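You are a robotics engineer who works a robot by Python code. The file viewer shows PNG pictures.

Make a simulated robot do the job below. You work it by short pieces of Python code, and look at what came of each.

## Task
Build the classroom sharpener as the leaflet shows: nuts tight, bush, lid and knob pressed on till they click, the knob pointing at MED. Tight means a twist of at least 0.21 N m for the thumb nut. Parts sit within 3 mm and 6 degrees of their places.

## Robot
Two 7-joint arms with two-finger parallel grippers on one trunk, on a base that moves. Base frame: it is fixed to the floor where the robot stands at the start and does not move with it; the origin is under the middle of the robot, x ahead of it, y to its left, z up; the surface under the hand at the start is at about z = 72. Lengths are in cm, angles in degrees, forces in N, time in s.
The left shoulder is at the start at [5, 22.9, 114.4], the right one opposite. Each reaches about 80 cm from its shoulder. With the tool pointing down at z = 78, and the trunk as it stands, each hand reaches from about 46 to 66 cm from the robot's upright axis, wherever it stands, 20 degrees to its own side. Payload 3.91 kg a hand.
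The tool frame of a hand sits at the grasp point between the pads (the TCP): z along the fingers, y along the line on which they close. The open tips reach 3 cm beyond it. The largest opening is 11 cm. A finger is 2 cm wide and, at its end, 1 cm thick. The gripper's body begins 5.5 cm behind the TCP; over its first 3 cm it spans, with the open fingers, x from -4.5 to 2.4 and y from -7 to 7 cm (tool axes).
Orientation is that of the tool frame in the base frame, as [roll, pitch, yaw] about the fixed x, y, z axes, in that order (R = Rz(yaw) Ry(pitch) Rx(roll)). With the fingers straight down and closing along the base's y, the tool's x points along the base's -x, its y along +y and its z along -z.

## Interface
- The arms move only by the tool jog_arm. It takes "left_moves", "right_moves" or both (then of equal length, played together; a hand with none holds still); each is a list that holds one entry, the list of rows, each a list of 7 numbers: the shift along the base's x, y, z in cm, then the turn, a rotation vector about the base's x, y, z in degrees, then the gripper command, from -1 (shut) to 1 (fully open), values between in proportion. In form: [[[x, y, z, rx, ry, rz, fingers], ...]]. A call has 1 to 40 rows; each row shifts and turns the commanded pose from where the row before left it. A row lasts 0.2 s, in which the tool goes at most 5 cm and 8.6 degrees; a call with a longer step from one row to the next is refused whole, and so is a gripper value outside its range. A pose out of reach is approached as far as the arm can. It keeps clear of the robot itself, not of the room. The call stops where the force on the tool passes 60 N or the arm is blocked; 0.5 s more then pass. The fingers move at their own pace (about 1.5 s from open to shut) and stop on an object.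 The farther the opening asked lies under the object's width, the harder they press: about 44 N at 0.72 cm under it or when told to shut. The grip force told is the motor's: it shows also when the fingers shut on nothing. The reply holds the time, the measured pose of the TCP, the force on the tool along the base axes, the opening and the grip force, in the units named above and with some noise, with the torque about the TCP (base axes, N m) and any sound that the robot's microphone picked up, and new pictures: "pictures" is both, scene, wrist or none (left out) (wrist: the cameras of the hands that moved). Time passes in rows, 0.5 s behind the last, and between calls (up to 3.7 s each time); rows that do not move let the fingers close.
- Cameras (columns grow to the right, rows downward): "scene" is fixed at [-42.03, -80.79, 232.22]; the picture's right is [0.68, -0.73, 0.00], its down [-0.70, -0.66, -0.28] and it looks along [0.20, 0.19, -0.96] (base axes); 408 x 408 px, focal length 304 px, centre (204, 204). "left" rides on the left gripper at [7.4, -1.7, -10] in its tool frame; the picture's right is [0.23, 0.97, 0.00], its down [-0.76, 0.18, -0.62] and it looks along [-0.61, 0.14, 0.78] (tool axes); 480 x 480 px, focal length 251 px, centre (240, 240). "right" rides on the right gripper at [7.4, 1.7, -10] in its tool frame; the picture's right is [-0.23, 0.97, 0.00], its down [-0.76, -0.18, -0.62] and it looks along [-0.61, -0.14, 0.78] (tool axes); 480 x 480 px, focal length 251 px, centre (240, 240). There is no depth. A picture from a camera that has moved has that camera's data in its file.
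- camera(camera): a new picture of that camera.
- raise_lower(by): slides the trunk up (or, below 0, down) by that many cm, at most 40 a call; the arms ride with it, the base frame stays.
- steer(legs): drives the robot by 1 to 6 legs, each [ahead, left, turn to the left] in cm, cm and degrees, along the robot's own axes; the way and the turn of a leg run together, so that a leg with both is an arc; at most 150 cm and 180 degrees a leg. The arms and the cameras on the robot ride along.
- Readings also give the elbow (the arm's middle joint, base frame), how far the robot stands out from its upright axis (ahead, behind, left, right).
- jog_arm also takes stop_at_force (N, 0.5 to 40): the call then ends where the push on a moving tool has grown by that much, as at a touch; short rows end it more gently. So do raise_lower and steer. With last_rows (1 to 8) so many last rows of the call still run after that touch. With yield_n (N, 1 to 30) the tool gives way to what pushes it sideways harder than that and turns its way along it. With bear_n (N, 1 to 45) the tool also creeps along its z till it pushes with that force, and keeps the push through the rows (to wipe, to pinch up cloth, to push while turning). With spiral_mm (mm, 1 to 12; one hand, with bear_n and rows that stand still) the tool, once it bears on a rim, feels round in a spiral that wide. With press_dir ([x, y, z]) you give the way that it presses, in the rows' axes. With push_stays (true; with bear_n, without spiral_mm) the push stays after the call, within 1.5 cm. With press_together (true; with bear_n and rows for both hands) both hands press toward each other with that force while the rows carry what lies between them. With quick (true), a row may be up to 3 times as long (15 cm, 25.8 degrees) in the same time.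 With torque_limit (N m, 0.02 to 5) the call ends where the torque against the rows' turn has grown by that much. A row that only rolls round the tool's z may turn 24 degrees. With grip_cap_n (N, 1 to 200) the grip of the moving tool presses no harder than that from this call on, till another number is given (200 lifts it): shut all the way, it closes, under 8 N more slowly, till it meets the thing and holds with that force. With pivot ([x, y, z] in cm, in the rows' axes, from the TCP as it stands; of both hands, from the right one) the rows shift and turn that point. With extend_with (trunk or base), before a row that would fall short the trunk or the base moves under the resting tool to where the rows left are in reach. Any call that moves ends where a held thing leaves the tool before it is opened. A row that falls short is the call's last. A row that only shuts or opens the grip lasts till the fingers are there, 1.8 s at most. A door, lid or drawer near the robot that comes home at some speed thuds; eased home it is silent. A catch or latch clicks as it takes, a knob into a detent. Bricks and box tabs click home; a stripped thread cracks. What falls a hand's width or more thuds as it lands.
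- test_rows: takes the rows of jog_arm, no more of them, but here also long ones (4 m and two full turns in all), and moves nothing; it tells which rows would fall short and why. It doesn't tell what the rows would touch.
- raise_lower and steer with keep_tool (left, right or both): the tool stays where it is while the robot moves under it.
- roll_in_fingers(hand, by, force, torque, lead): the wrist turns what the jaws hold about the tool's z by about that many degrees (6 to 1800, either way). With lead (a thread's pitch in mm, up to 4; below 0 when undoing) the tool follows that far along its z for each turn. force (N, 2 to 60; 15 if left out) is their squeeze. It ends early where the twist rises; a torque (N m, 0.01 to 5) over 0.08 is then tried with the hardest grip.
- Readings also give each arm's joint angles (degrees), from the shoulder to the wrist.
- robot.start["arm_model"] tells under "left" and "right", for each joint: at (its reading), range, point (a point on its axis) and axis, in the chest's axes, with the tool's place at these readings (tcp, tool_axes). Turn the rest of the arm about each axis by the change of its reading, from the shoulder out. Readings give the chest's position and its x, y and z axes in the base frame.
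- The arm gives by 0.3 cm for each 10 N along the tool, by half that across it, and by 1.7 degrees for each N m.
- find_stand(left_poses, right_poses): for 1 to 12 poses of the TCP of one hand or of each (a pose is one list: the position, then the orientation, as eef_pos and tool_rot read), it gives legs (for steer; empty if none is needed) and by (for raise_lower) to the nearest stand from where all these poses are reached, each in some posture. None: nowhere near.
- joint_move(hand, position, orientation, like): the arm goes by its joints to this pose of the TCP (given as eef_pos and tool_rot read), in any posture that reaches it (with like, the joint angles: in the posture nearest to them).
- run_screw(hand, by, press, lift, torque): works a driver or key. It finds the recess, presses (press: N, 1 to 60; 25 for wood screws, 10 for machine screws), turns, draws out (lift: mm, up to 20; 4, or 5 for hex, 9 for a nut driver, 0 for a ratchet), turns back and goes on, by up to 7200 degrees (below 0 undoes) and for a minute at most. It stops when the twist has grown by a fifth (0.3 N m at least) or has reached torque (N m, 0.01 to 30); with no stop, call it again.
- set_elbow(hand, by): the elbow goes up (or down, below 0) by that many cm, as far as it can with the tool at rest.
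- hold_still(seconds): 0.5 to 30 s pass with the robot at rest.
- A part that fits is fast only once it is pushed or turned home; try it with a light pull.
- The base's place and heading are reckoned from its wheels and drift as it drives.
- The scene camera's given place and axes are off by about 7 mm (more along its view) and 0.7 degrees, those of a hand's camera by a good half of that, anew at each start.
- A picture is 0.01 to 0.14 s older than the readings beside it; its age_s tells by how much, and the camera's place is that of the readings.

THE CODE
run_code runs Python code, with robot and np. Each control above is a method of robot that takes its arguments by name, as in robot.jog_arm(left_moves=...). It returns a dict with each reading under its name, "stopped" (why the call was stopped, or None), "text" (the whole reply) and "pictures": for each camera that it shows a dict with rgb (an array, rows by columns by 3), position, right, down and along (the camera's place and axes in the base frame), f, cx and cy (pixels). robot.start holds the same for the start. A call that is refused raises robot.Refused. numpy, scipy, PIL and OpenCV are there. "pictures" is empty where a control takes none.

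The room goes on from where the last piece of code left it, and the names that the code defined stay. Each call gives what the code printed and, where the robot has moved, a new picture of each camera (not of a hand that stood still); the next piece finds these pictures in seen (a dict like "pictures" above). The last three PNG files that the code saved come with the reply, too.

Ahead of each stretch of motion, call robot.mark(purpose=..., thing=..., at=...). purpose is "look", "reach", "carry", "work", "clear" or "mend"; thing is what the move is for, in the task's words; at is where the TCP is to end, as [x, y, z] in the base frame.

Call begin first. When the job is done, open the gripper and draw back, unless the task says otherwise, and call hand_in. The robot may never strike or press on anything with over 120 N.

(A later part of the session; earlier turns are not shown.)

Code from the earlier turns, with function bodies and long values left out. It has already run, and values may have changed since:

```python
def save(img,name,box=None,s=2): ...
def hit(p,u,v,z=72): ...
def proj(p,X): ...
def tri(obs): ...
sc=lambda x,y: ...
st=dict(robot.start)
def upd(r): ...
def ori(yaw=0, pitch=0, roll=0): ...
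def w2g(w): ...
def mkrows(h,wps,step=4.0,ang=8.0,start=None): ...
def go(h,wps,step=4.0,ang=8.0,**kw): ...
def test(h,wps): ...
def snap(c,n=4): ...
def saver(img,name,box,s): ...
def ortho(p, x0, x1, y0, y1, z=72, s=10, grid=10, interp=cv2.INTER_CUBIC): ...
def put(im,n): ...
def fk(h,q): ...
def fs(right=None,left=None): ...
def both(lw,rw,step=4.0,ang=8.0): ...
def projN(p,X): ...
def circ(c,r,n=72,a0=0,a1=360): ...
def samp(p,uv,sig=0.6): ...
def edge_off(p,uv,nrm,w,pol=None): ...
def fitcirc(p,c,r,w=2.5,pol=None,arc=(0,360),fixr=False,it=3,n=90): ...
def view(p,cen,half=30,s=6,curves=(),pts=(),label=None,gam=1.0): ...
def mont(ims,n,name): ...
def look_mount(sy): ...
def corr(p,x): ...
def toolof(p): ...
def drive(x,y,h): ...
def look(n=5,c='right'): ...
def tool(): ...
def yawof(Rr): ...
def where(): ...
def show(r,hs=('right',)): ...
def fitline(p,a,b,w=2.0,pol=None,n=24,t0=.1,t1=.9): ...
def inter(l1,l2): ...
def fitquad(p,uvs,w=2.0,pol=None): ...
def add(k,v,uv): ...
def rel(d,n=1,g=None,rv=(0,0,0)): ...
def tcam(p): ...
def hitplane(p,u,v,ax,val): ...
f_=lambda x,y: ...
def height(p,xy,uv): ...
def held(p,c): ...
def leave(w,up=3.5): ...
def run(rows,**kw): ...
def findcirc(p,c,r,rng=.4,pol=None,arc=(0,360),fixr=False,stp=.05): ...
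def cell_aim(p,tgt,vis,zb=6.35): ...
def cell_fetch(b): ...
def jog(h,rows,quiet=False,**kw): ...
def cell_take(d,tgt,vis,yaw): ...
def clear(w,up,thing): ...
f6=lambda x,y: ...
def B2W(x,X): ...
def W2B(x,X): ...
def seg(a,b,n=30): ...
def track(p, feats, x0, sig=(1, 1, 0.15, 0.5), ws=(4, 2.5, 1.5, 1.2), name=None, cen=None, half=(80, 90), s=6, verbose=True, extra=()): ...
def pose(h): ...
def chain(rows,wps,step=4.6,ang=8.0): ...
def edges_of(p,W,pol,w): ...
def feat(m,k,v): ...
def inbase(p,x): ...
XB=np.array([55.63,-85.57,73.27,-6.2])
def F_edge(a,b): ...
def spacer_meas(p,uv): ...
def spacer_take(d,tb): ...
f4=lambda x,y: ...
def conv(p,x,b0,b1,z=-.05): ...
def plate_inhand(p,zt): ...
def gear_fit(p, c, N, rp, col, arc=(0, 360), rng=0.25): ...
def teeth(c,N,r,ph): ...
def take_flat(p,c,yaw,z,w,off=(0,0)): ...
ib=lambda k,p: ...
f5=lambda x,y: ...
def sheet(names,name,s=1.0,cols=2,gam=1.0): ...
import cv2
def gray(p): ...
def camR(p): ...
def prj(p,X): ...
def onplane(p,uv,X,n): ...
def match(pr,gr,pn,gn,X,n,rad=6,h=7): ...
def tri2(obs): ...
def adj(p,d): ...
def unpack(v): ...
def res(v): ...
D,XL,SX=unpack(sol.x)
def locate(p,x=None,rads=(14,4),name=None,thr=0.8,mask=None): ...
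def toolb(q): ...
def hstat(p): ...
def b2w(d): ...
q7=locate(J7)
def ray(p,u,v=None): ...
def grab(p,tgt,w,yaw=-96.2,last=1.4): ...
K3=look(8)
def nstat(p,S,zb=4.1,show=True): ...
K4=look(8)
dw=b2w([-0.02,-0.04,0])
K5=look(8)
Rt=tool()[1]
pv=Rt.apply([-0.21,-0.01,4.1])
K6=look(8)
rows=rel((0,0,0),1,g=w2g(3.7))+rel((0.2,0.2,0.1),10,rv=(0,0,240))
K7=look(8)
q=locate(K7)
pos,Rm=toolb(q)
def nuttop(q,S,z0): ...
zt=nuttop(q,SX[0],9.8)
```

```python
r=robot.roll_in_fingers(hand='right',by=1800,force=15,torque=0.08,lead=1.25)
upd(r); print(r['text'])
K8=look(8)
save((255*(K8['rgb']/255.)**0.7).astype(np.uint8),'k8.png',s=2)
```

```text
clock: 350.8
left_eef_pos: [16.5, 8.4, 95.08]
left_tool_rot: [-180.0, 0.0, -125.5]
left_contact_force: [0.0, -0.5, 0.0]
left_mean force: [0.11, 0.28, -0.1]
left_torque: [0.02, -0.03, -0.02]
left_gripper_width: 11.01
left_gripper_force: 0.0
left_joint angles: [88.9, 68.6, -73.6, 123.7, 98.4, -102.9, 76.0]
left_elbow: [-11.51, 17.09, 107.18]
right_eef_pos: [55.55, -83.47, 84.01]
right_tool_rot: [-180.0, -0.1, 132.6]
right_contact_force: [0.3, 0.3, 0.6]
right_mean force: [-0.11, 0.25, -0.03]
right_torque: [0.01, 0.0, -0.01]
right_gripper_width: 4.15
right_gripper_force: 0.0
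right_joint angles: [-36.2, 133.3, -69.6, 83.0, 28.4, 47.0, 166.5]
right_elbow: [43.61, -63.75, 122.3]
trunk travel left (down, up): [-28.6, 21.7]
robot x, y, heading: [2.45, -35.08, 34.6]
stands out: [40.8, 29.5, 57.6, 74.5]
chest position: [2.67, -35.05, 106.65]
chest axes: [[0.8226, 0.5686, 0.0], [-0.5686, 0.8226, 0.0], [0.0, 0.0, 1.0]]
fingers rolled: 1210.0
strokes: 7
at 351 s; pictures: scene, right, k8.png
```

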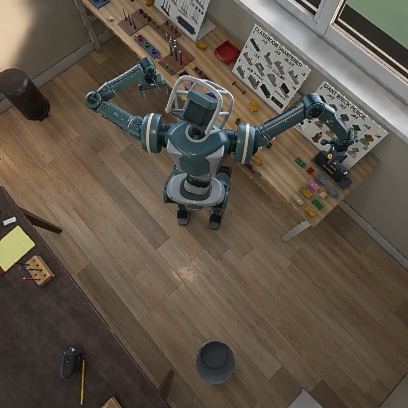

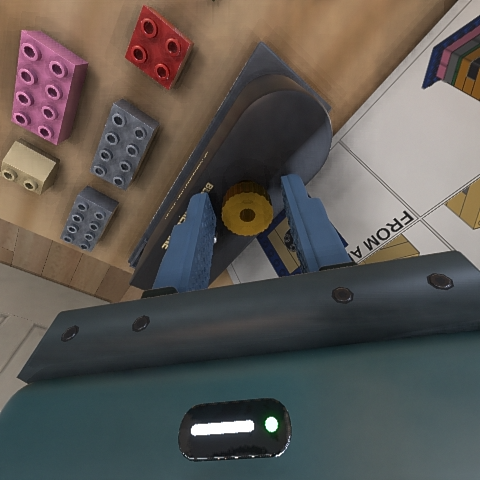

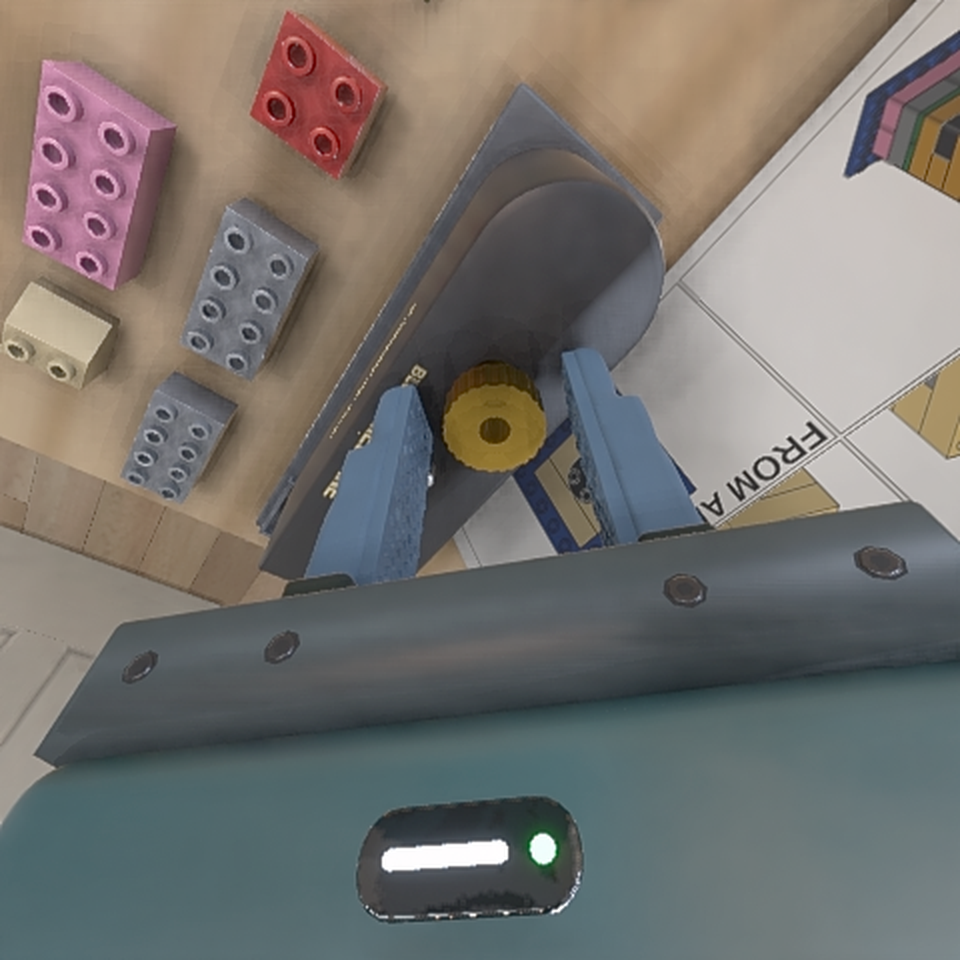

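```python
q=locate(K8); pos,Rm=toolb(q)
print('TCPb',np.round(pos,2),'yaw',round(yawof(Rm),2),'z axis',np.round(np.degrees(Rm.apply([0,0,1])[:2]),2))
def nuttop(q,S,z0):
    cs=np.array([findcirc(q,(S[0],S[1],z),0.42,rng=0.25)[0] for z in (z0-0.15,z0,z0+0.15)])
    A=np.polyfit(cs[:,2],cs[:,:2]-S[:2],1); t=-(A[0]@A[1])/(A[0]@A[0])
    print('nut top z',round(t,2),'off',np.round(A[0]*t+A[1],2)); return t
zt=nuttop(q,SX[0],9.35)
print('S1 in tool',np.round(Rm.inv().apply(np.array([SX[0][0],SX[0][1],zt])-pos),2))
q7_=locate(K7); nuttop(q7_,SX[0],9.8); q5_=locate(K5); nuttop(q5_,SX[0],10.45)
ed=[seg((-3.44,8.6,0),(3.44,8.6,0)),seg((-3.44,8.6,0),(-3.44,-15,0))]
mont([view(q,(0,2,5),half=130,s=3,curves=ed,gam=0.6),view(q7_,(0,2,5),half=130,s=3,curves=ed,gam=0.6)],2,'m.png')
```

```text
locate: n 16 left 12 med err 0.41 d [ 0.33  0.17  0.1   0.08 -0.04 -0.09]
TCPb [-0.04  2.21 10.78] yaw -41.3 z axis [-0.15  0.33]
nut top z 9.38 off [0.06 0.05]
S1 in tool [-0.07 -0.09  1.4 ]
locate: n 45 left 20 med err 0.23 d [ 0.29  0.11  0.14 -0.   -0.08 -0.35]
nut top z 9.83 off [-0.06  0.01]
locate: n 47 left 21 med err 0.17 d [ 0.28  0.15  0.08 -0.03  0.07  0.12]
nut top z 10.56 off [-0.01  0.  ]
at 351 s; pictures: m.png
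```

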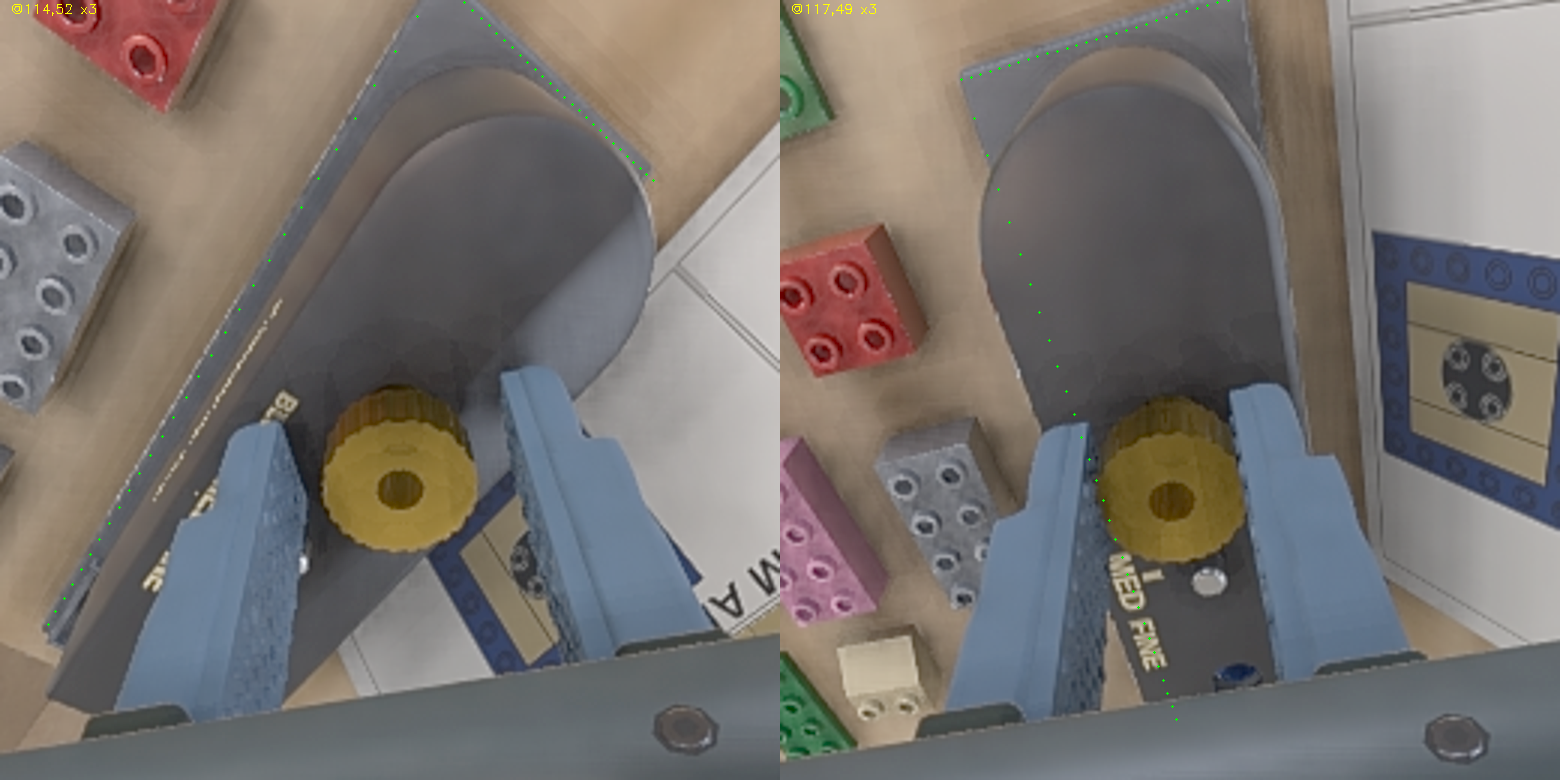

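```python
r=robot.roll_in_fingers(hand='right',by=720,force=15,torque=0.08,lead=1.25)
upd(r); print(r['text'])
K9=look(8)
save((255*(K9['rgb']/255.)**0.7).astype(np.uint8),'k9.png',s=2)
```

```text
clock: 383.1
left_eef_pos: [16.5, 8.39, 95.08]
left_tool_rot: [-180.0, 0.0, -125.5]
left_contact_force: [1.2, 0.8, -0.6]
left_mean force: [-0.33, -0.27, -0.34]
left_torque: [-0.02, -0.01, 0.03]
left_gripper_width: 11.01
left_gripper_force: 0.0
left_joint angles: [88.9, 68.6, -73.6, 123.7, 98.4, -102.9, 76.0]
left_elbow: [-11.51, 17.09, 107.18]
right_eef_pos: [55.56, -83.46, 83.97]
right_tool_rot: [180.0, -0.4, -90.3]
right_contact_force: [0.1, 0.1, -0.2]
right_mean force: [0.1, 0.34, -0.08]
right_torque: [-0.02, 0.03, -0.02]
right_gripper_width: 4.14
right_gripper_force: 0.0
right_joint angles: [-6.1, 126.0, -68.8, 83.4, -16.4, 44.1, 59.3]
right_elbow: [36.83, -71.3, 123.26]
trunk travel left (down, up): [-28.6, 21.7]
robot x, y, heading: [2.45, -35.08, 34.6]
stands out: [40.8, 29.5, 57.6, 77.2]
chest position: [2.67, -35.05, 106.65]
chest axes: [[0.8226, 0.5686, 0.0], [-0.5686, 0.8226, 0.0], [0.0, 0.0, 1.0]]
fingers rolled: 259.0
strokes: 4
stopped: the twist at the wrist rose to the torque asked for
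at 383 s; pictures: scene, right, k9.png
```

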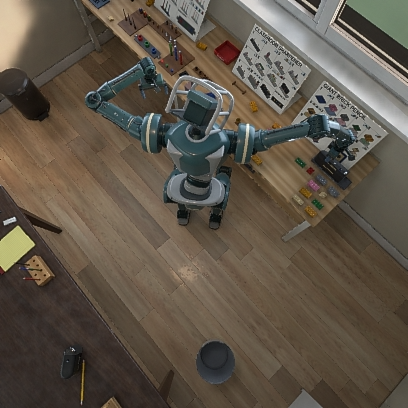

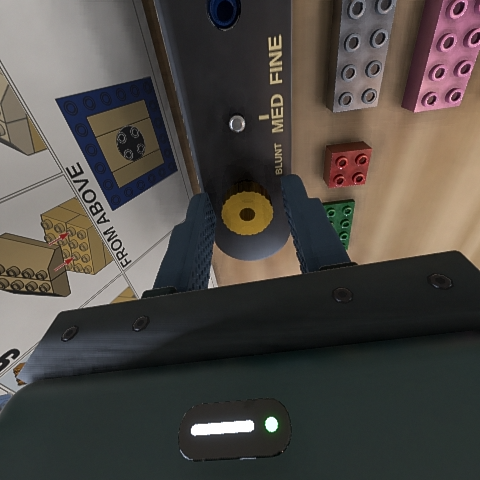

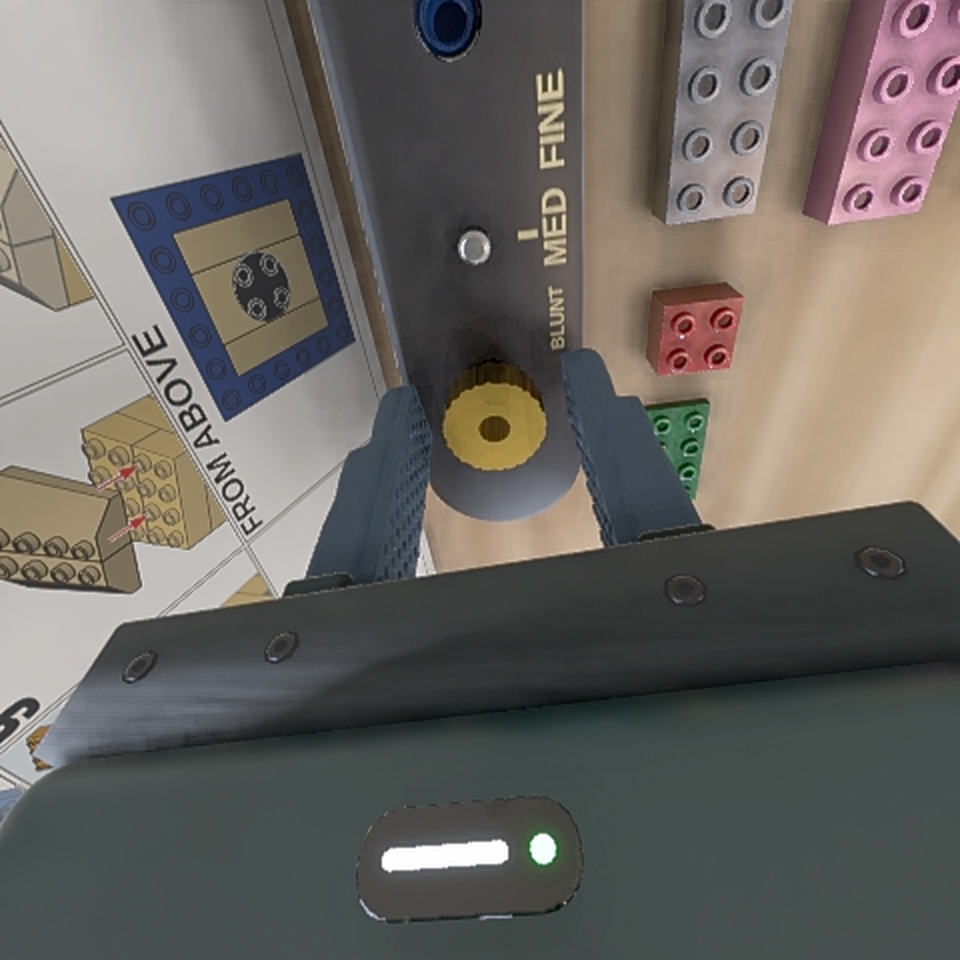

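```python
q=locate(K9); pos,Rm=toolb(q)
print('TCPb',np.round(pos,2),'yaw',round(yawof(Rm),2)); zt=nuttop(q,SX[0],9.3)
print('S1 in tool',np.round(Rm.inv().apply(np.array([SX[0][0],SX[0][1],zt])-pos),2))
g=w2g(1.8)
rows=rel((0,0,0),1,g=g)+rel((0,0,0),3,g=g)+rel((0,0,0),30,g=g,rv=(0,0,-36))
jog('right',rows,bear_n=12,torque_limit=0.28)
print(st['text'])
```

```text
locate: n 25 left 19 med err 0.26 d [ 0.17 -0.26 -0.13  0.97 -0.03  0.12]
TCPb [-0.17  1.95 10.74] yaw 96.04
nut top z 9.17 off [-0.11  0.01]
S1 in tool [-0.12 -0.13  1.57]
t 388.0 stopped: stopped in row 10 (right hand): the torque grew by the amount asked; the commanded pose is now the measured one
right F [-2.9, 2.2, 1.8] T [0.04, -0.09, -0.07] w 2.66 gf 36.9 q [-7.7, 126.3, -68.6, 83.3, -14.6, 43.8, 63.9] chest z 106.63
  > stopped in row 10 (right hand): the torque grew by the amount asked; the commanded pose is now the measured one
TCP [ 55.45 -83.46  83.94] yaw 84.03 lean(deg) x -0.13 y -0.67
clock: 388.0
left_eef_pos: [16.47, 8.42, 95.07]
left_tool_rot: [-179.8, 0.0, -125.5]
left_contact_force: [-0.2, -0.4, -0.9]
left_torque: [0.03, 0.01, 0.03]
left_gripper_width: 11.01
left_gripper_force: 0.1
left_joint angles: [88.9, 68.6, -73.5, 123.7, 98.4, -102.9, 76.0]
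left_elbow: [-11.51, 17.09, 107.18]
right_eef_pos: [55.56, -83.45, 83.97]
right_tool_rot: [179.9, -0.5, -96.0]
right_contact_force: [-2.9, 2.2, 1.8]
right_torque: [0.04, -0.09, -0.07]
right_gripper_width: 2.66
right_gripper_force: 36.9
right_joint angles: [-7.7, 126.3, -68.6, 83.3, -14.6, 43.8, 63.9]
right_elbow: [37.0, -70.81, 123.18]
right joints allow a turn about the tool's z of: [150.0, -260.0]
trunk travel left (down, up): [-28.6, 21.7]
robot x, y, heading: [2.45, -35.08, 34.6]
stands out: [40.8, 29.5, 57.7, 76.4]
chest position: [2.64, -35.02, 106.63]
chest axes: [[0.8226, 0.5686, 0.0001], [-0.5686, 0.8226, -0.0005], [-0.0004, 0.0004, 1.0]]
stopped in row 10 (right hand): the torque grew by the amount asked; the commanded pose is now the measured one
at 388 s; pictures: scene, right
```

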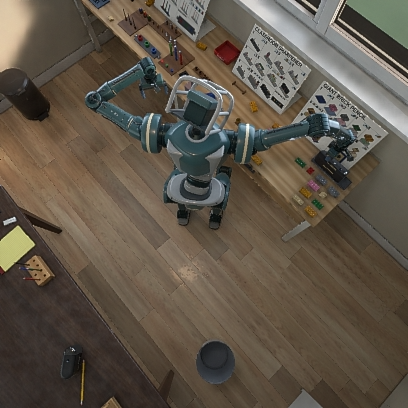

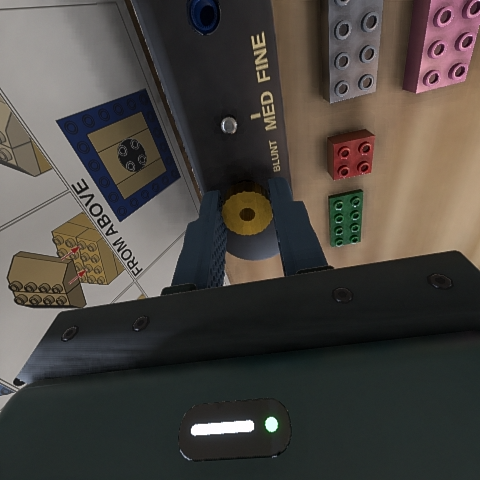

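```python
K10=look(8)
def tq(n=10):
    T=[];F=[]
    for i in range(n):
        r=robot.camera(camera='right')
        if 'right_torque' not in r: print(r.keys()); return
        T.append(r['right_torque']);F.append(r['right_contact_force'])
    print('T',np.round(np.mean(T,0),3),np.round(np.std(T,0),3),'F',np.round(np.mean(F,0),2),r['clock'])
    return np.mean(T,0),np.mean(F,0)
tq()
def knurl(p,z=1.45):
    Tk=tcam(p); c=findcirc(Tk,(-0.15,-0.05,z),0.42,rng=0.25)[0]
    im=np.clip(p['rgb'],0,255).astype(np.float32); y=im[...,0]-im[...,2]
    an=np.radians(np.arange(125,235,1.0)); rr=np.arange(1.2,1.6,0.01)
    P=c+np.stack([np.cos(an)[:,None]*rr,np.sin(an)[:,None]*rr,0*an[:,None]*rr],-1)
    uv=prj(Tk,P.reshape(-1,3)).astype(np.float32).reshape(len(an),len(rr),2)
    s=cv2.remap(y,uv[...,0].copy(),uv[...,1].copy(),cv2.INTER_CUBIC)
    s=(s-s[:,-5:].mean(1,keepdims=True))/(s[:,:5].mean(1,keepdims=True)-s[:,-5:].mean(1,keepdims=True))
    e=s.sum(1)*0.01; e=e-np.polyval(np.polyfit(an,e,3),an)
    best=max(range(18,34),key=lambda n:abs(np.sum(e*np.exp(-1j*n*an))))
    ph=np.sum(e*np.exp(-24j*(an-np.pi)))
    return best,round(abs(ph)/len(an),4),round(-np.degrees(np.angle(ph))/24,2),np.round(c,2)
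print(knurl(K9),knurl(K10),knurl(K4),knurl(K5))
q9=locate(K9); q10=locate(K10)
for q_ in (q9,q10): print(np.round(hit(q_,*( (237,123.5) if q_ is q9 else (229,125)),7.3),2),round(yawof(toolb(q_)[1]),2))
mont([view(tcam(p_),(0,0,1.45),half=40,s=9,gam=0.6) for p_ in (K9,K10)],2,'m.png')
```

```text
dict_keys(['stopped', 'text', 'taken', 'pictures'])
(24, np.float64(0.0046), np.float64(7.29), array([-0.06, -0.01,  1.45])) (24, np.float64(0.0043), np.float64(-7.16), array([-0.06, -0.01,  1.45])) (25, np.float64(0.0046), np.float64(2.79), array([-0.21, -0.01,  1.45])) (23, np.float64(0.0066), np.float64(5.54), array([-0.21, -0.01,  1.45]))
locate: n 25 left 19 med err 0.26 d [ 0.17 -0.26 -0.13  0.97 -0.03  0.12]
locate: n 28 left 21 med err 0.31 d [ 0.21 -0.33 -0.06  1.13 -0.08  0.02]
[-0.12 -2.13  7.3 ] 96.04
[-0.14 -2.14  7.3 ] 90.25
at 388 s; pictures: m.png
```

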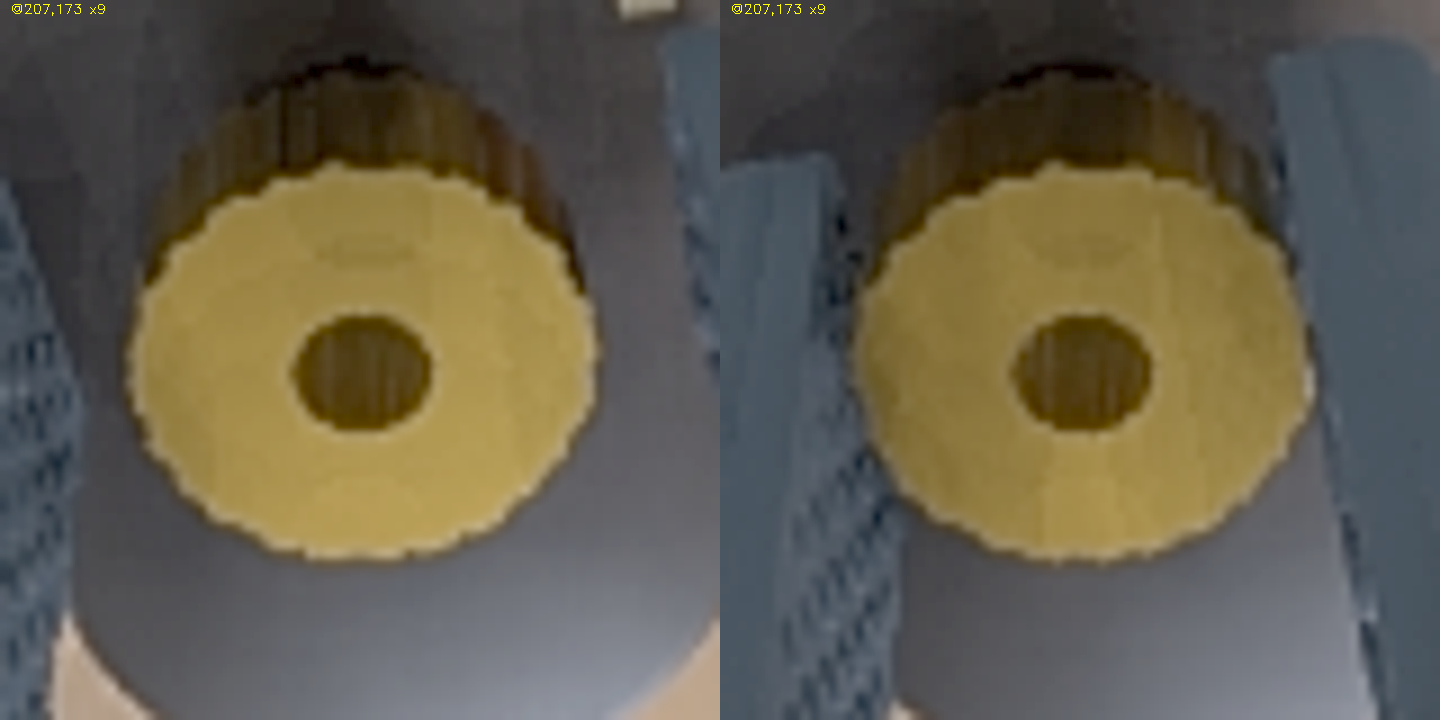

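```python
jog('right',rel((0,0,0),8,rv=(0,0,-2.0)),torque_limit=0.38)
K11=look(8)
q11=locate(K11); print(knurl(K11),round(yawof(toolb(q11)[1]),2), st['right_tool_rot'])
```

```text
t 390.5 stopped: None
right F [-2.5, 2.1, 2.0] T [0.11, 0.02, 0.26] w 2.66 gf 36.9 q [-7.9, 126.2, -68.6, 83.1, -14.2, 44.0, 64.7] chest z 106.65
TCP [ 55.5  -83.33  83.95] yaw 82.77 lean(deg) x -0.17 y -0.51
locate: n 28 left 21 med err 0.28 d [ 0.23 -0.49 -0.09  1.18 -0.01  0.24]
(24, np.float64(0.0045), np.float64(-7.17), array([-0.07, -0.01,  1.45])) 89.21 [179.9, -0.4, -97.2]
at 391 s; pictures: scene
```

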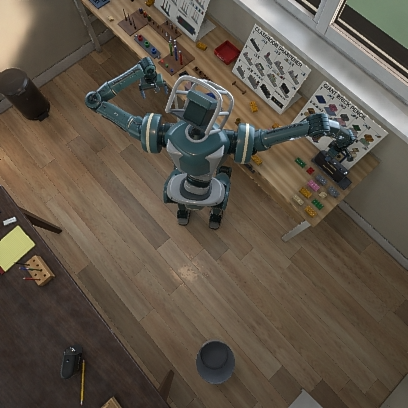

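```python
for nm,q_ in (('K9',q9),('K10',q10),('K11',q11),('J7',q7)):
    b=findcirc(q_,(-0.1,-6.4,6.5),0.72,rng=0.3,arc=(0,360))
    pn=findcirc(q_,(-0.1,-2.15,7.3),0.36,rng=0.25)
    print(nm,np.round(b[0],2),round(b[1],2),np.round(pn[0],2),round(pn[1],2))
mont([view(q_,(-0.1,-4,6.5),half=75,s=5,gam=0.6,curves=[circ((-0.1,-6.4,6.5),0.72,24),seg((-2.8,0,6.5),(-2.8,-8,6.5)),seg((2.8,0,6.5),(2.8,-8,6.5))]) for q_ in (q10,q11)],2,'m.png')
```

```text
K9 [-0.14 -6.51  6.5 ] 0.71 [-0.14 -2.11  7.3 ] 0.38
K10 [-0.12 -6.49  6.5 ] 0.7 [-0.15 -2.11  7.3 ] 0.39
K11 [-0.11 -6.52  6.5 ] 0.72 [-0.14 -2.14  7.3 ] 0.37
J7 [ 0.03 -6.46  6.5 ] 0.73 [ 0.03 -2.04  7.3 ] 0.39
at 391 s; pictures: m.png
```

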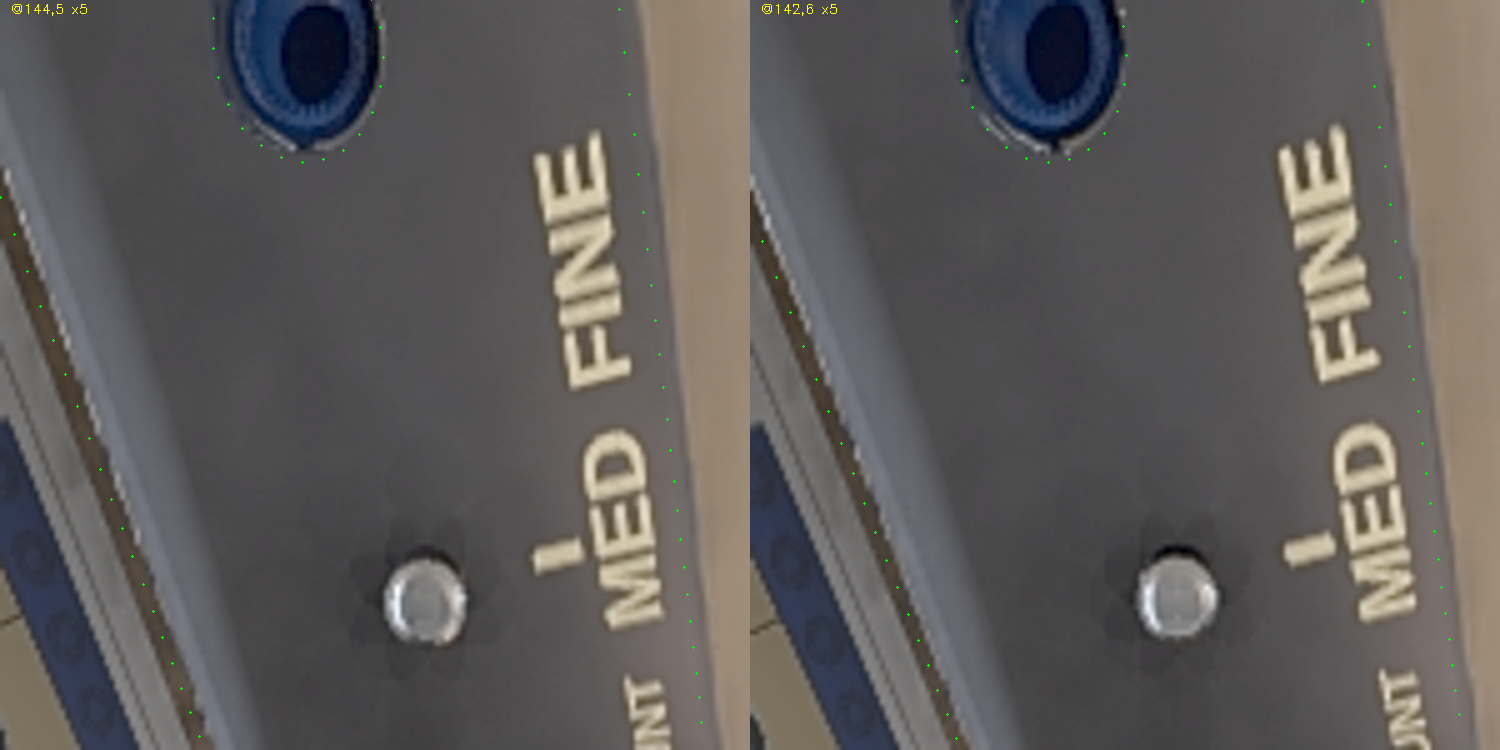

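```python
jog('right',rel((0,0,0),5,rv=(0,0,-2.2)),torque_limit=0.16)
K12=look(8)
q12=locate(K12); print(knurl(K12),round(yawof(toolb(q12)[1]),2), st['right_tool_rot'])
print(findcirc(q12,(-0.1,-6.4,6.5),0.72,rng=0.3))
```

```text
t 392.1 stopped: None
right F [-3.6, 1.9, 4.5] T [0.15, 0.09, 0.39] w 2.66 gf 36.8 q [-8.4, 126.3, -68.5, 83.1, -13.4, 43.9, 66.3] chest z 106.65
TCP [ 55.36 -83.41  83.99] yaw 80.75 lean(deg) x -0.16 y -0.44
locate: n 29 left 23 med err 0.32 d [ 0.35 -0.36 -0.14  1.05 -0.06  0.32]
(24, np.float64(0.0047), np.float64(-7.36), array([-0.07, -0.01,  1.45])) 87.27 [179.9, -0.3, -99.2]
(array([-0.1 , -6.47,  6.5 ]), np.float64(0.7248774713197382), 0.20748389201971318)
at 392 s; pictures: scene
```

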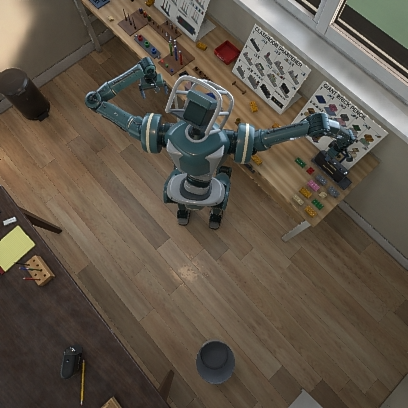

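```python
p0,_=pose('right')
robot.mark(purpose='clear',thing='first thumb nut',at=[float(p0[0]),float(p0[1]),87.0])
g=w2g(4.4)
rows0=rel((0,0,0),1,g=g)+rel((0,0,3.0),2,g=g)
rows=chain(rows0,[((53.5,-76,87.5),ori(112),g,4.8),((49,-56,85),ori(185),g,4.8),((44.5,-34,81),ori(248),g,4.8),((43.75,-29.7,79.3),ori(263.8),g,2.4)])
print(len(rows),robot.test_rows(right_moves=[rows])['text'])
print(np.round(np.array(rows),2))
```

```text
27 every row is in reach
[[ 0.    0.    0.    0.    0.    0.   -0.2 ]
 [ 0.    0.    1.5   0.    0.    0.   -0.2 ]
 [ 0.    0.    1.5   0.    0.    0.   -0.2 ]
 [-0.49  1.86  0.13  0.12 -0.01  7.81 -0.2 ]
 [-0.49  1.86  0.13  0.12 -0.01  7.81 -0.2 ]
 [-0.49  1.86  0.13  0.12 -0.01  7.81 -0.2 ]
 [-0.49  1.86  0.13  0.12 -0.01  7.81 -0.2 ]
 [-0.45  2.   -0.25  0.    0.    7.3  -0.2 ]
 [-0.45  2.   -0.25  0.    0.    7.3  -0.2 ]
 [-0.45  2.   -0.25  0.    0.    7.3  -0.2 ]
 [-0.45  2.   -0.25  0.    0.    7.3  -0.2 ]
 [-0.45  2.   -0.25  0.    0.    7.3  -0.2 ]
 [-0.45  2.   -0.25  0.    0.    7.3  -0.2 ]
 [-0.45  2.   -0.25  0.    0.    7.3  -0.2 ]
 [-0.45  2.   -0.25  0.    0.    7.3  -0.2 ]
 [-0.45  2.   -0.25  0.    0.    7.3  -0.2 ]
 [-0.45  2.   -0.25  0.    0.    7.3  -0.2 ]
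 [-0.56  2.75 -0.5  -0.    0.    7.88 -0.2 ]
 [-0.56  2.75 -0.5  -0.    0.    7.88 -0.2 ]
 [-0.56  2.75 -0.5  -0.    0.    7.88 -0.2 ]
 [-0.56  2.75 -0.5  -0.    0.    7.88 -0.2 ]
 [-0.56  2.75 -0.5  -0.    0.    7.88 -0.2 ]
 [-0.56  2.75 -0.5  -0.    0.    7.88 -0.2 ]
 [-0.56  2.75 -0.5  -0.    0.    7.88 -0.2 ]
 [-0.56  2.75 -0.5  -0.    0.    7.88 -0.2 ]
 [-0.38  2.15 -0.85  0.   -0.    7.9  -0.2 ]
 [-0.38  2.15 -0.85  0.   -0.    7.9  -0.2 ]]
at 392 s; pictures: scene
```

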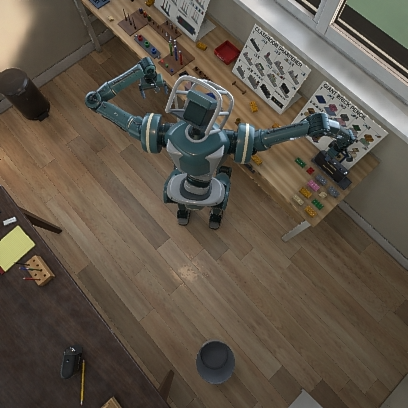

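```python
jog('right',rows[:3],quiet=True)
robot.mark(purpose='reach',thing='second thumb nut',at=[43.67,-29.7,76.3])
run(rows[3:])
K13=look(8)
b=findcirc(K13,(43.67,-29.7,74.9),0.42,rng=0.4); print(b, fitcirc(K13,b[0],1.38,w=2.5,arc=(140,400)))
put(view(K13,b[0],half=50,s=7,curves=[circ(b[0],1.4,24),circ(b[0],0.42,12)],gam=0.6),'v.png')
print(st['right_elbow'])
```

```text
t 398.9 stopped: None
right F [0.4, -0.8, 0.8] T [-0.01, 0.03, 0.02] w 4.37 gf 0.1 q [-60.2, 145.4, 34.8, 121.0, -84.5, 46.7, 23.7] chest z 106.74
TCP [ 44.02 -29.81  78.98] yaw -96.91 lean(deg) x -0.10 y 0.17
(array([ 43.62, -29.86,  74.9 ]), np.float64(0.3983292916048673), 0.2004156729872769) (array([ 43.62, -29.81,  74.9 ]), np.float64(1.3897108395142015), 0.23996781318257188)
[48.75, -51.11, 118.17]
at 399 s; pictures: scene, right, v.png
```

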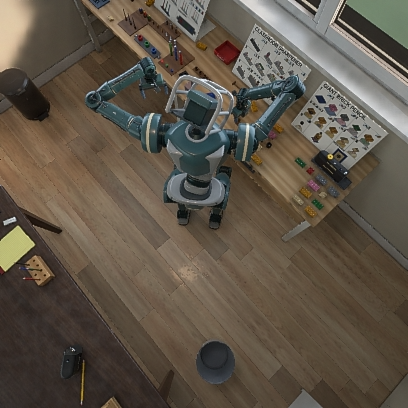

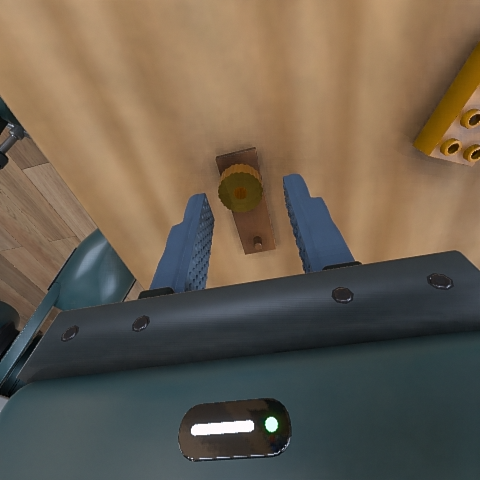

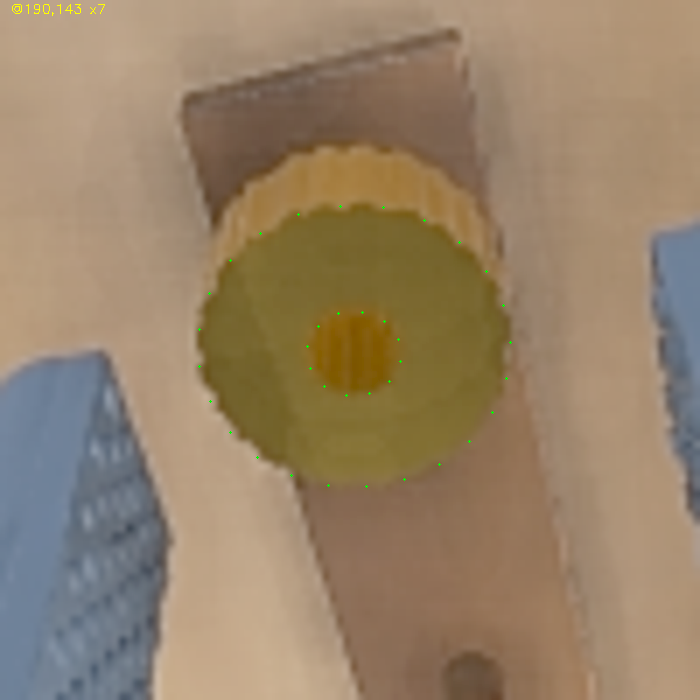

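```python
g=w2g(1.9)
jog('right',rel((-0.27,-0.04,-1.4),1,rv=(0,0,0.5))+rel((0,0,-1.4),1)+rel((0,0,0),1,g=g))
K14=look(8); Tk=tcam(K14)
zt=toolof(K14)[0][2]-74.92
c,r,e=findcirc(Tk,(0,0,zt),0.42,rng=0.35)[:3]; print(c,r,e,fitcirc(Tk,c,1.38,w=2.5,arc=(120,240),fixr=False))
put(view(Tk,c,half=45,s=8,curves=[circ(c,1.4,24),circ(c,r,12)],pts=[(0,0,zt)],gam=0.6),'v.png')
```

```text
t 400.7 stopped: None
right F [0.0, -0.2, -0.1] T [0.03, -0.02, 0.02] w 2.58 gf 43.6 q [-66.1, 144.6, 36.5, 120.0, -90.7, 46.9, 26.6] chest z 106.45
TCP [ 43.78 -29.92  75.99] yaw -96.52 lean(deg) x -0.20 y 0.16
[ 0.19 -0.03  1.07] 0.43030773567506925 0.192477897428806 (array([ 0.23, -0.02,  1.07]), np.float64(1.4123010773443514), 0.19080820890642633)
at 401 s; pictures: scene, right, v.png
```

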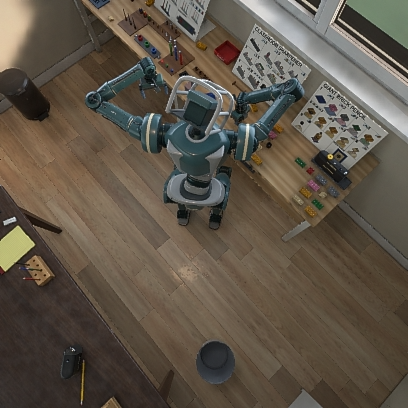

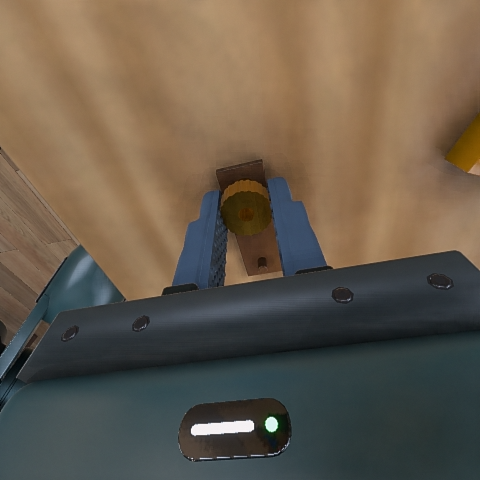

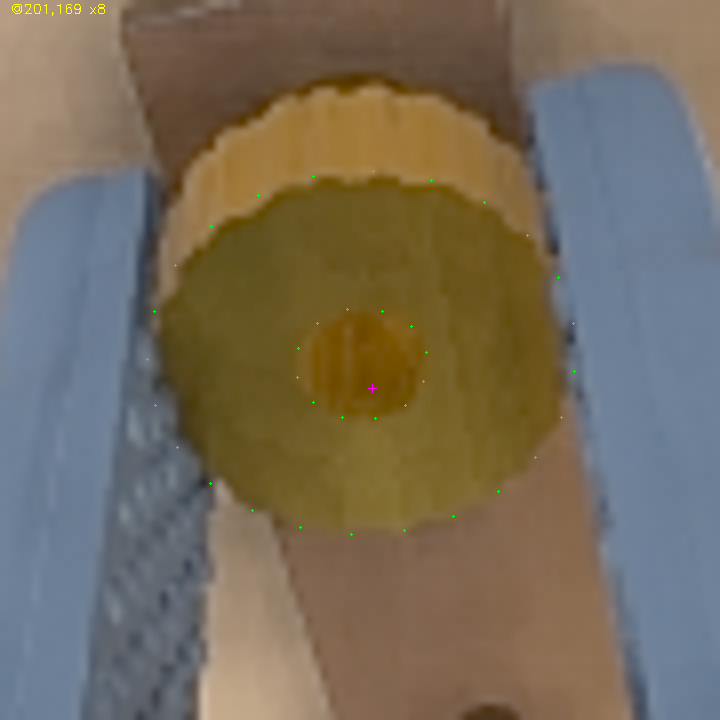

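```python
NUT=np.array([0.17,-0.03,1.12])
sw=B2W(XB,SX[1]-np.array([0.3,0.12,0.07])); print(sw)
tg=sw-ori(-96.2).apply(NUT*[1,1,0]); tg[2]=86.1
robot.mark(purpose='carry',thing='second thumb nut',at=[float(tg[0]),float(tg[1]),84.1])
p0,_=pose('right')
rows=chain([],[((p0[0],p0[1],p0[2]+2.2),None,None,1.1),((44.3,-34,82),None,None,3.5),((50.3,-79,87.2),ori(-96.2),None,4.8),((53.3,-92.3,86.9),None,None,3.6),(tuple(tg),None,None,1.2)])
print(len(rows)); run(rows)
K15=look(8); q,pos,Rm,er=nstat(K15,SX[1],zb=3.92)
print(st['right_elbow'])
for p_,c0 in ((K3,(-0.21,-0.01,1.45)),(K4,(-0.21,-0.01,1.45)),(K10,(-0.06,-0.01,1.45)),(K15,NUT)):
    Tk=tcam(p_); c=findcirc(Tk,c0,0.42,rng=0.1)[0]
    print(fitcirc(Tk,c,1.38,w=2.0,arc=(-50,50),fixr=True)[0][0]-fitcirc(Tk,c,1.38,w=2.0,arc=(130,230),fixr=True)[0][0], fitcirc(Tk,c,0.42))
```

```text
[ 54.24 -95.38  80.95]
22
t 406.1 stopped: None
right F [0.3, -0.3, -0.5] T [-0.02, -0.01, 0.0] w 2.58 gf 42.9 q [-53.9, 64.9, 84.2, 55.3, -118.2, 103.0, -111.1] chest z 106.4
TCP [ 54.09 -95.33  86.32] yaw -96.46 lean(deg) x 0.27 y 0.18
locate: n 36 left 28 med err 0.27 d [ 0.24  0.01  0.05 -0.09  0.01  0.03]
nut in tool [ 0.15 -0.02  1.12] 0.424
TCPb [-0.23 -9.87 13.11] yaw -90.22 z axis [0.23 0.12] S-nutbottom [ 0.21 -0.08 -1.44]
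[28.69, -79.87, 99.8]
0.015148148722148924 (array([-0.21, -0.01,  1.45]), np.float64(0.4241551158692335), 0.12396027168644069)
0.022702079958743876 (array([-0.21, -0.01,  1.45]), np.float64(0.4239308651637122), 0.1248057536846405)
0.013688369907275358 (array([-0.06, -0.01,  1.45]), np.float64(0.41917337512141906), 0.11884422092935552)
0.0157177747245468 (array([ 0.15, -0.02,  1.12]), np.float64(0.4232969444185642), 0.12626455489342286)
at 406 s; pictures: scene, right, v.png
```

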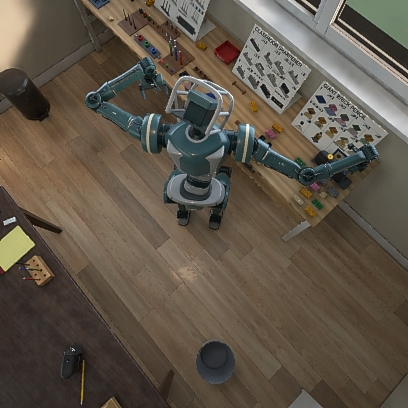

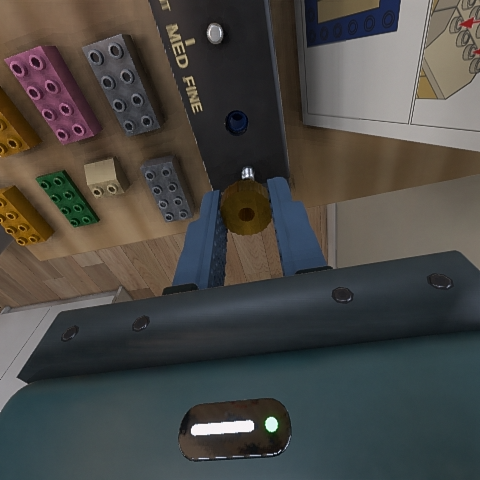

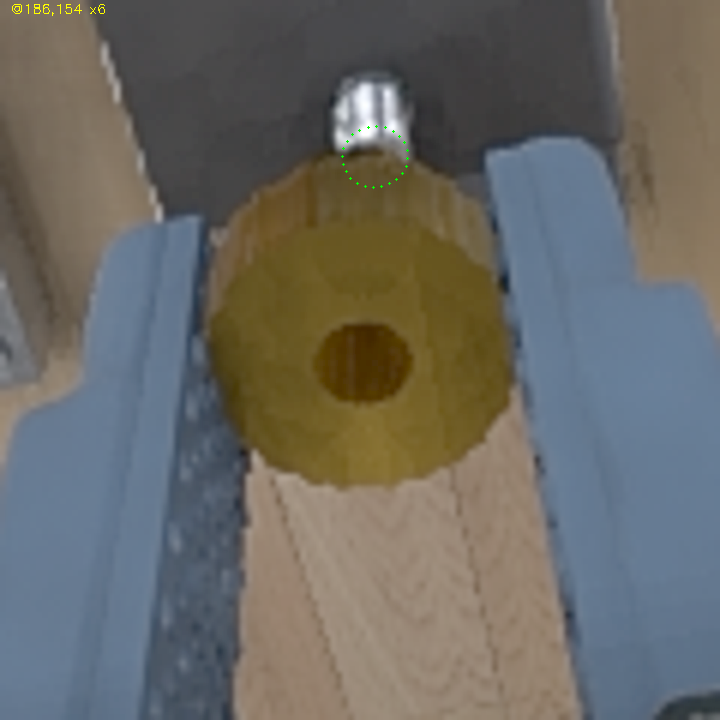

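```python
dw=b2w([0.17,-0.06,0])
jog('right',rel((dw[0],dw[1],-1.0),2,rv=(0,0,0.2)))
K16=look(8); q,pos,Rm,er=nstat(K16,SX[1],zb=3.92,show=False)
hb=np.array([SX[1][0],SX[1][1],6.5])
q15=locate(K15)
mont([view(q_,hb,half=25,s=12,gam=0.6,curves=[circ(hb,0.47,24),circ(hb,0.38,12),circ(SX[1],0.38,24)]) for q_ in (q15,q,q7)],3,'m.png')
```

```text
t 406.8 stopped: None
right F [-0.4, -0.5, -1.4] T [0.01, 0.02, -0.01] w 2.58 gf 43.5 q [-53.2, 65.1, 82.0, 54.1, -117.6, 101.4, -111.8] chest z 106.4
TCP [ 54.25 -95.46  85.3 ] yaw -96.01 lean(deg) x 0.09 y 0.18
locate: n 34 left 25 med err 0.27 d [ 0.33  0.07  0.09 -0.13 -0.03  0.06]
nut in tool [ 0.15 -0.01  1.12] 0.422
TCPb [ 0.04 -9.93 12.14] yaw -89.75 z axis [0.1  0.06] S-nutbottom [-0.06 -0.01 -0.47]
locate: n 36 left 28 med err 0.27 d [ 0.24  0.01  0.05 -0.09  0.01  0.03]
at 407 s; pictures: scene, right, m.png
```

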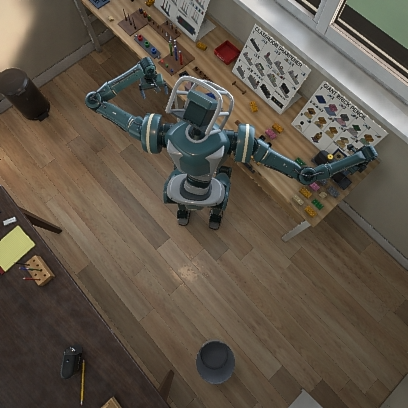

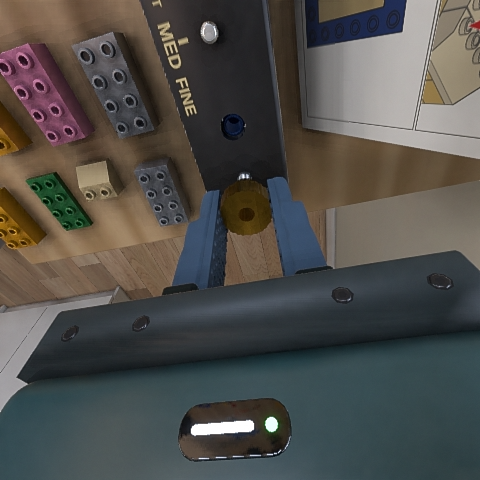

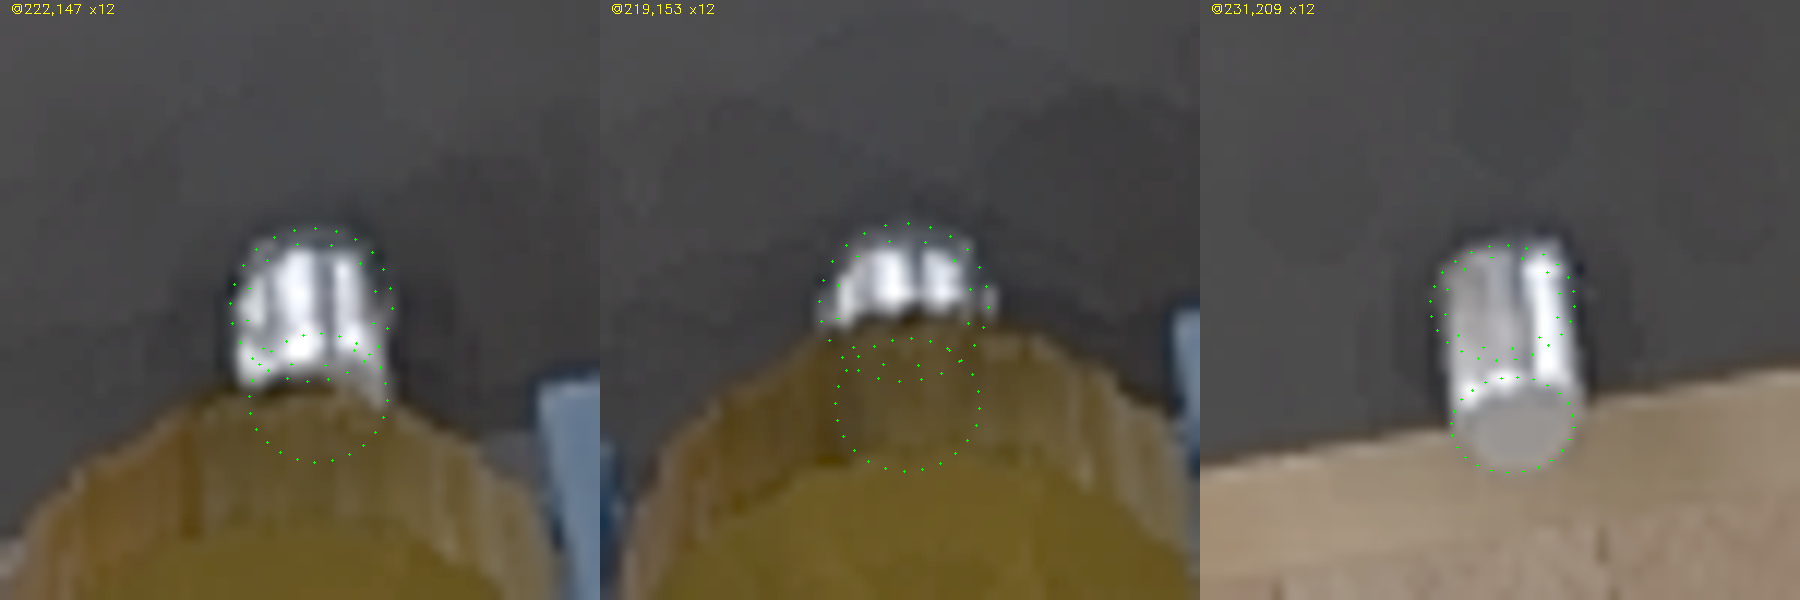

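```python
dw=b2w([-0.06,0.0,0])
jog('right',rel((dw[0],dw[1],-0.2),1)+rel((0,0,0),7),bear_n=6)
K17=look(8); q,pos,Rm,er=nstat(K17,SX[1],zb=3.92)
```

```text
t 408.6 stopped: None
right F [-0.7, -3.2, 5.4] T [-0.1, 0.02, 0.02] w 2.58 gf 43.3 q [-52.9, 64.6, 80.8, 54.3, -117.4, 100.3, -111.7] chest z 106.4
TCP [ 54.25 -95.43  84.74] yaw -96.06 lean(deg) x 0.15 y -0.14
locate: n 31 left 25 med err 0.3 d [ 0.26 -0.01 -0.03 -0.05 -0.08  0.08]
nut in tool [ 0.15 -0.    1.12] 0.42
TCPb [-0.02 -9.97 11.45] yaw -89.79 z axis [ 0.25 -0.17] S-nutbottom [-0.02  0.05  0.22]
at 409 s; pictures: scene, right, v.png
```

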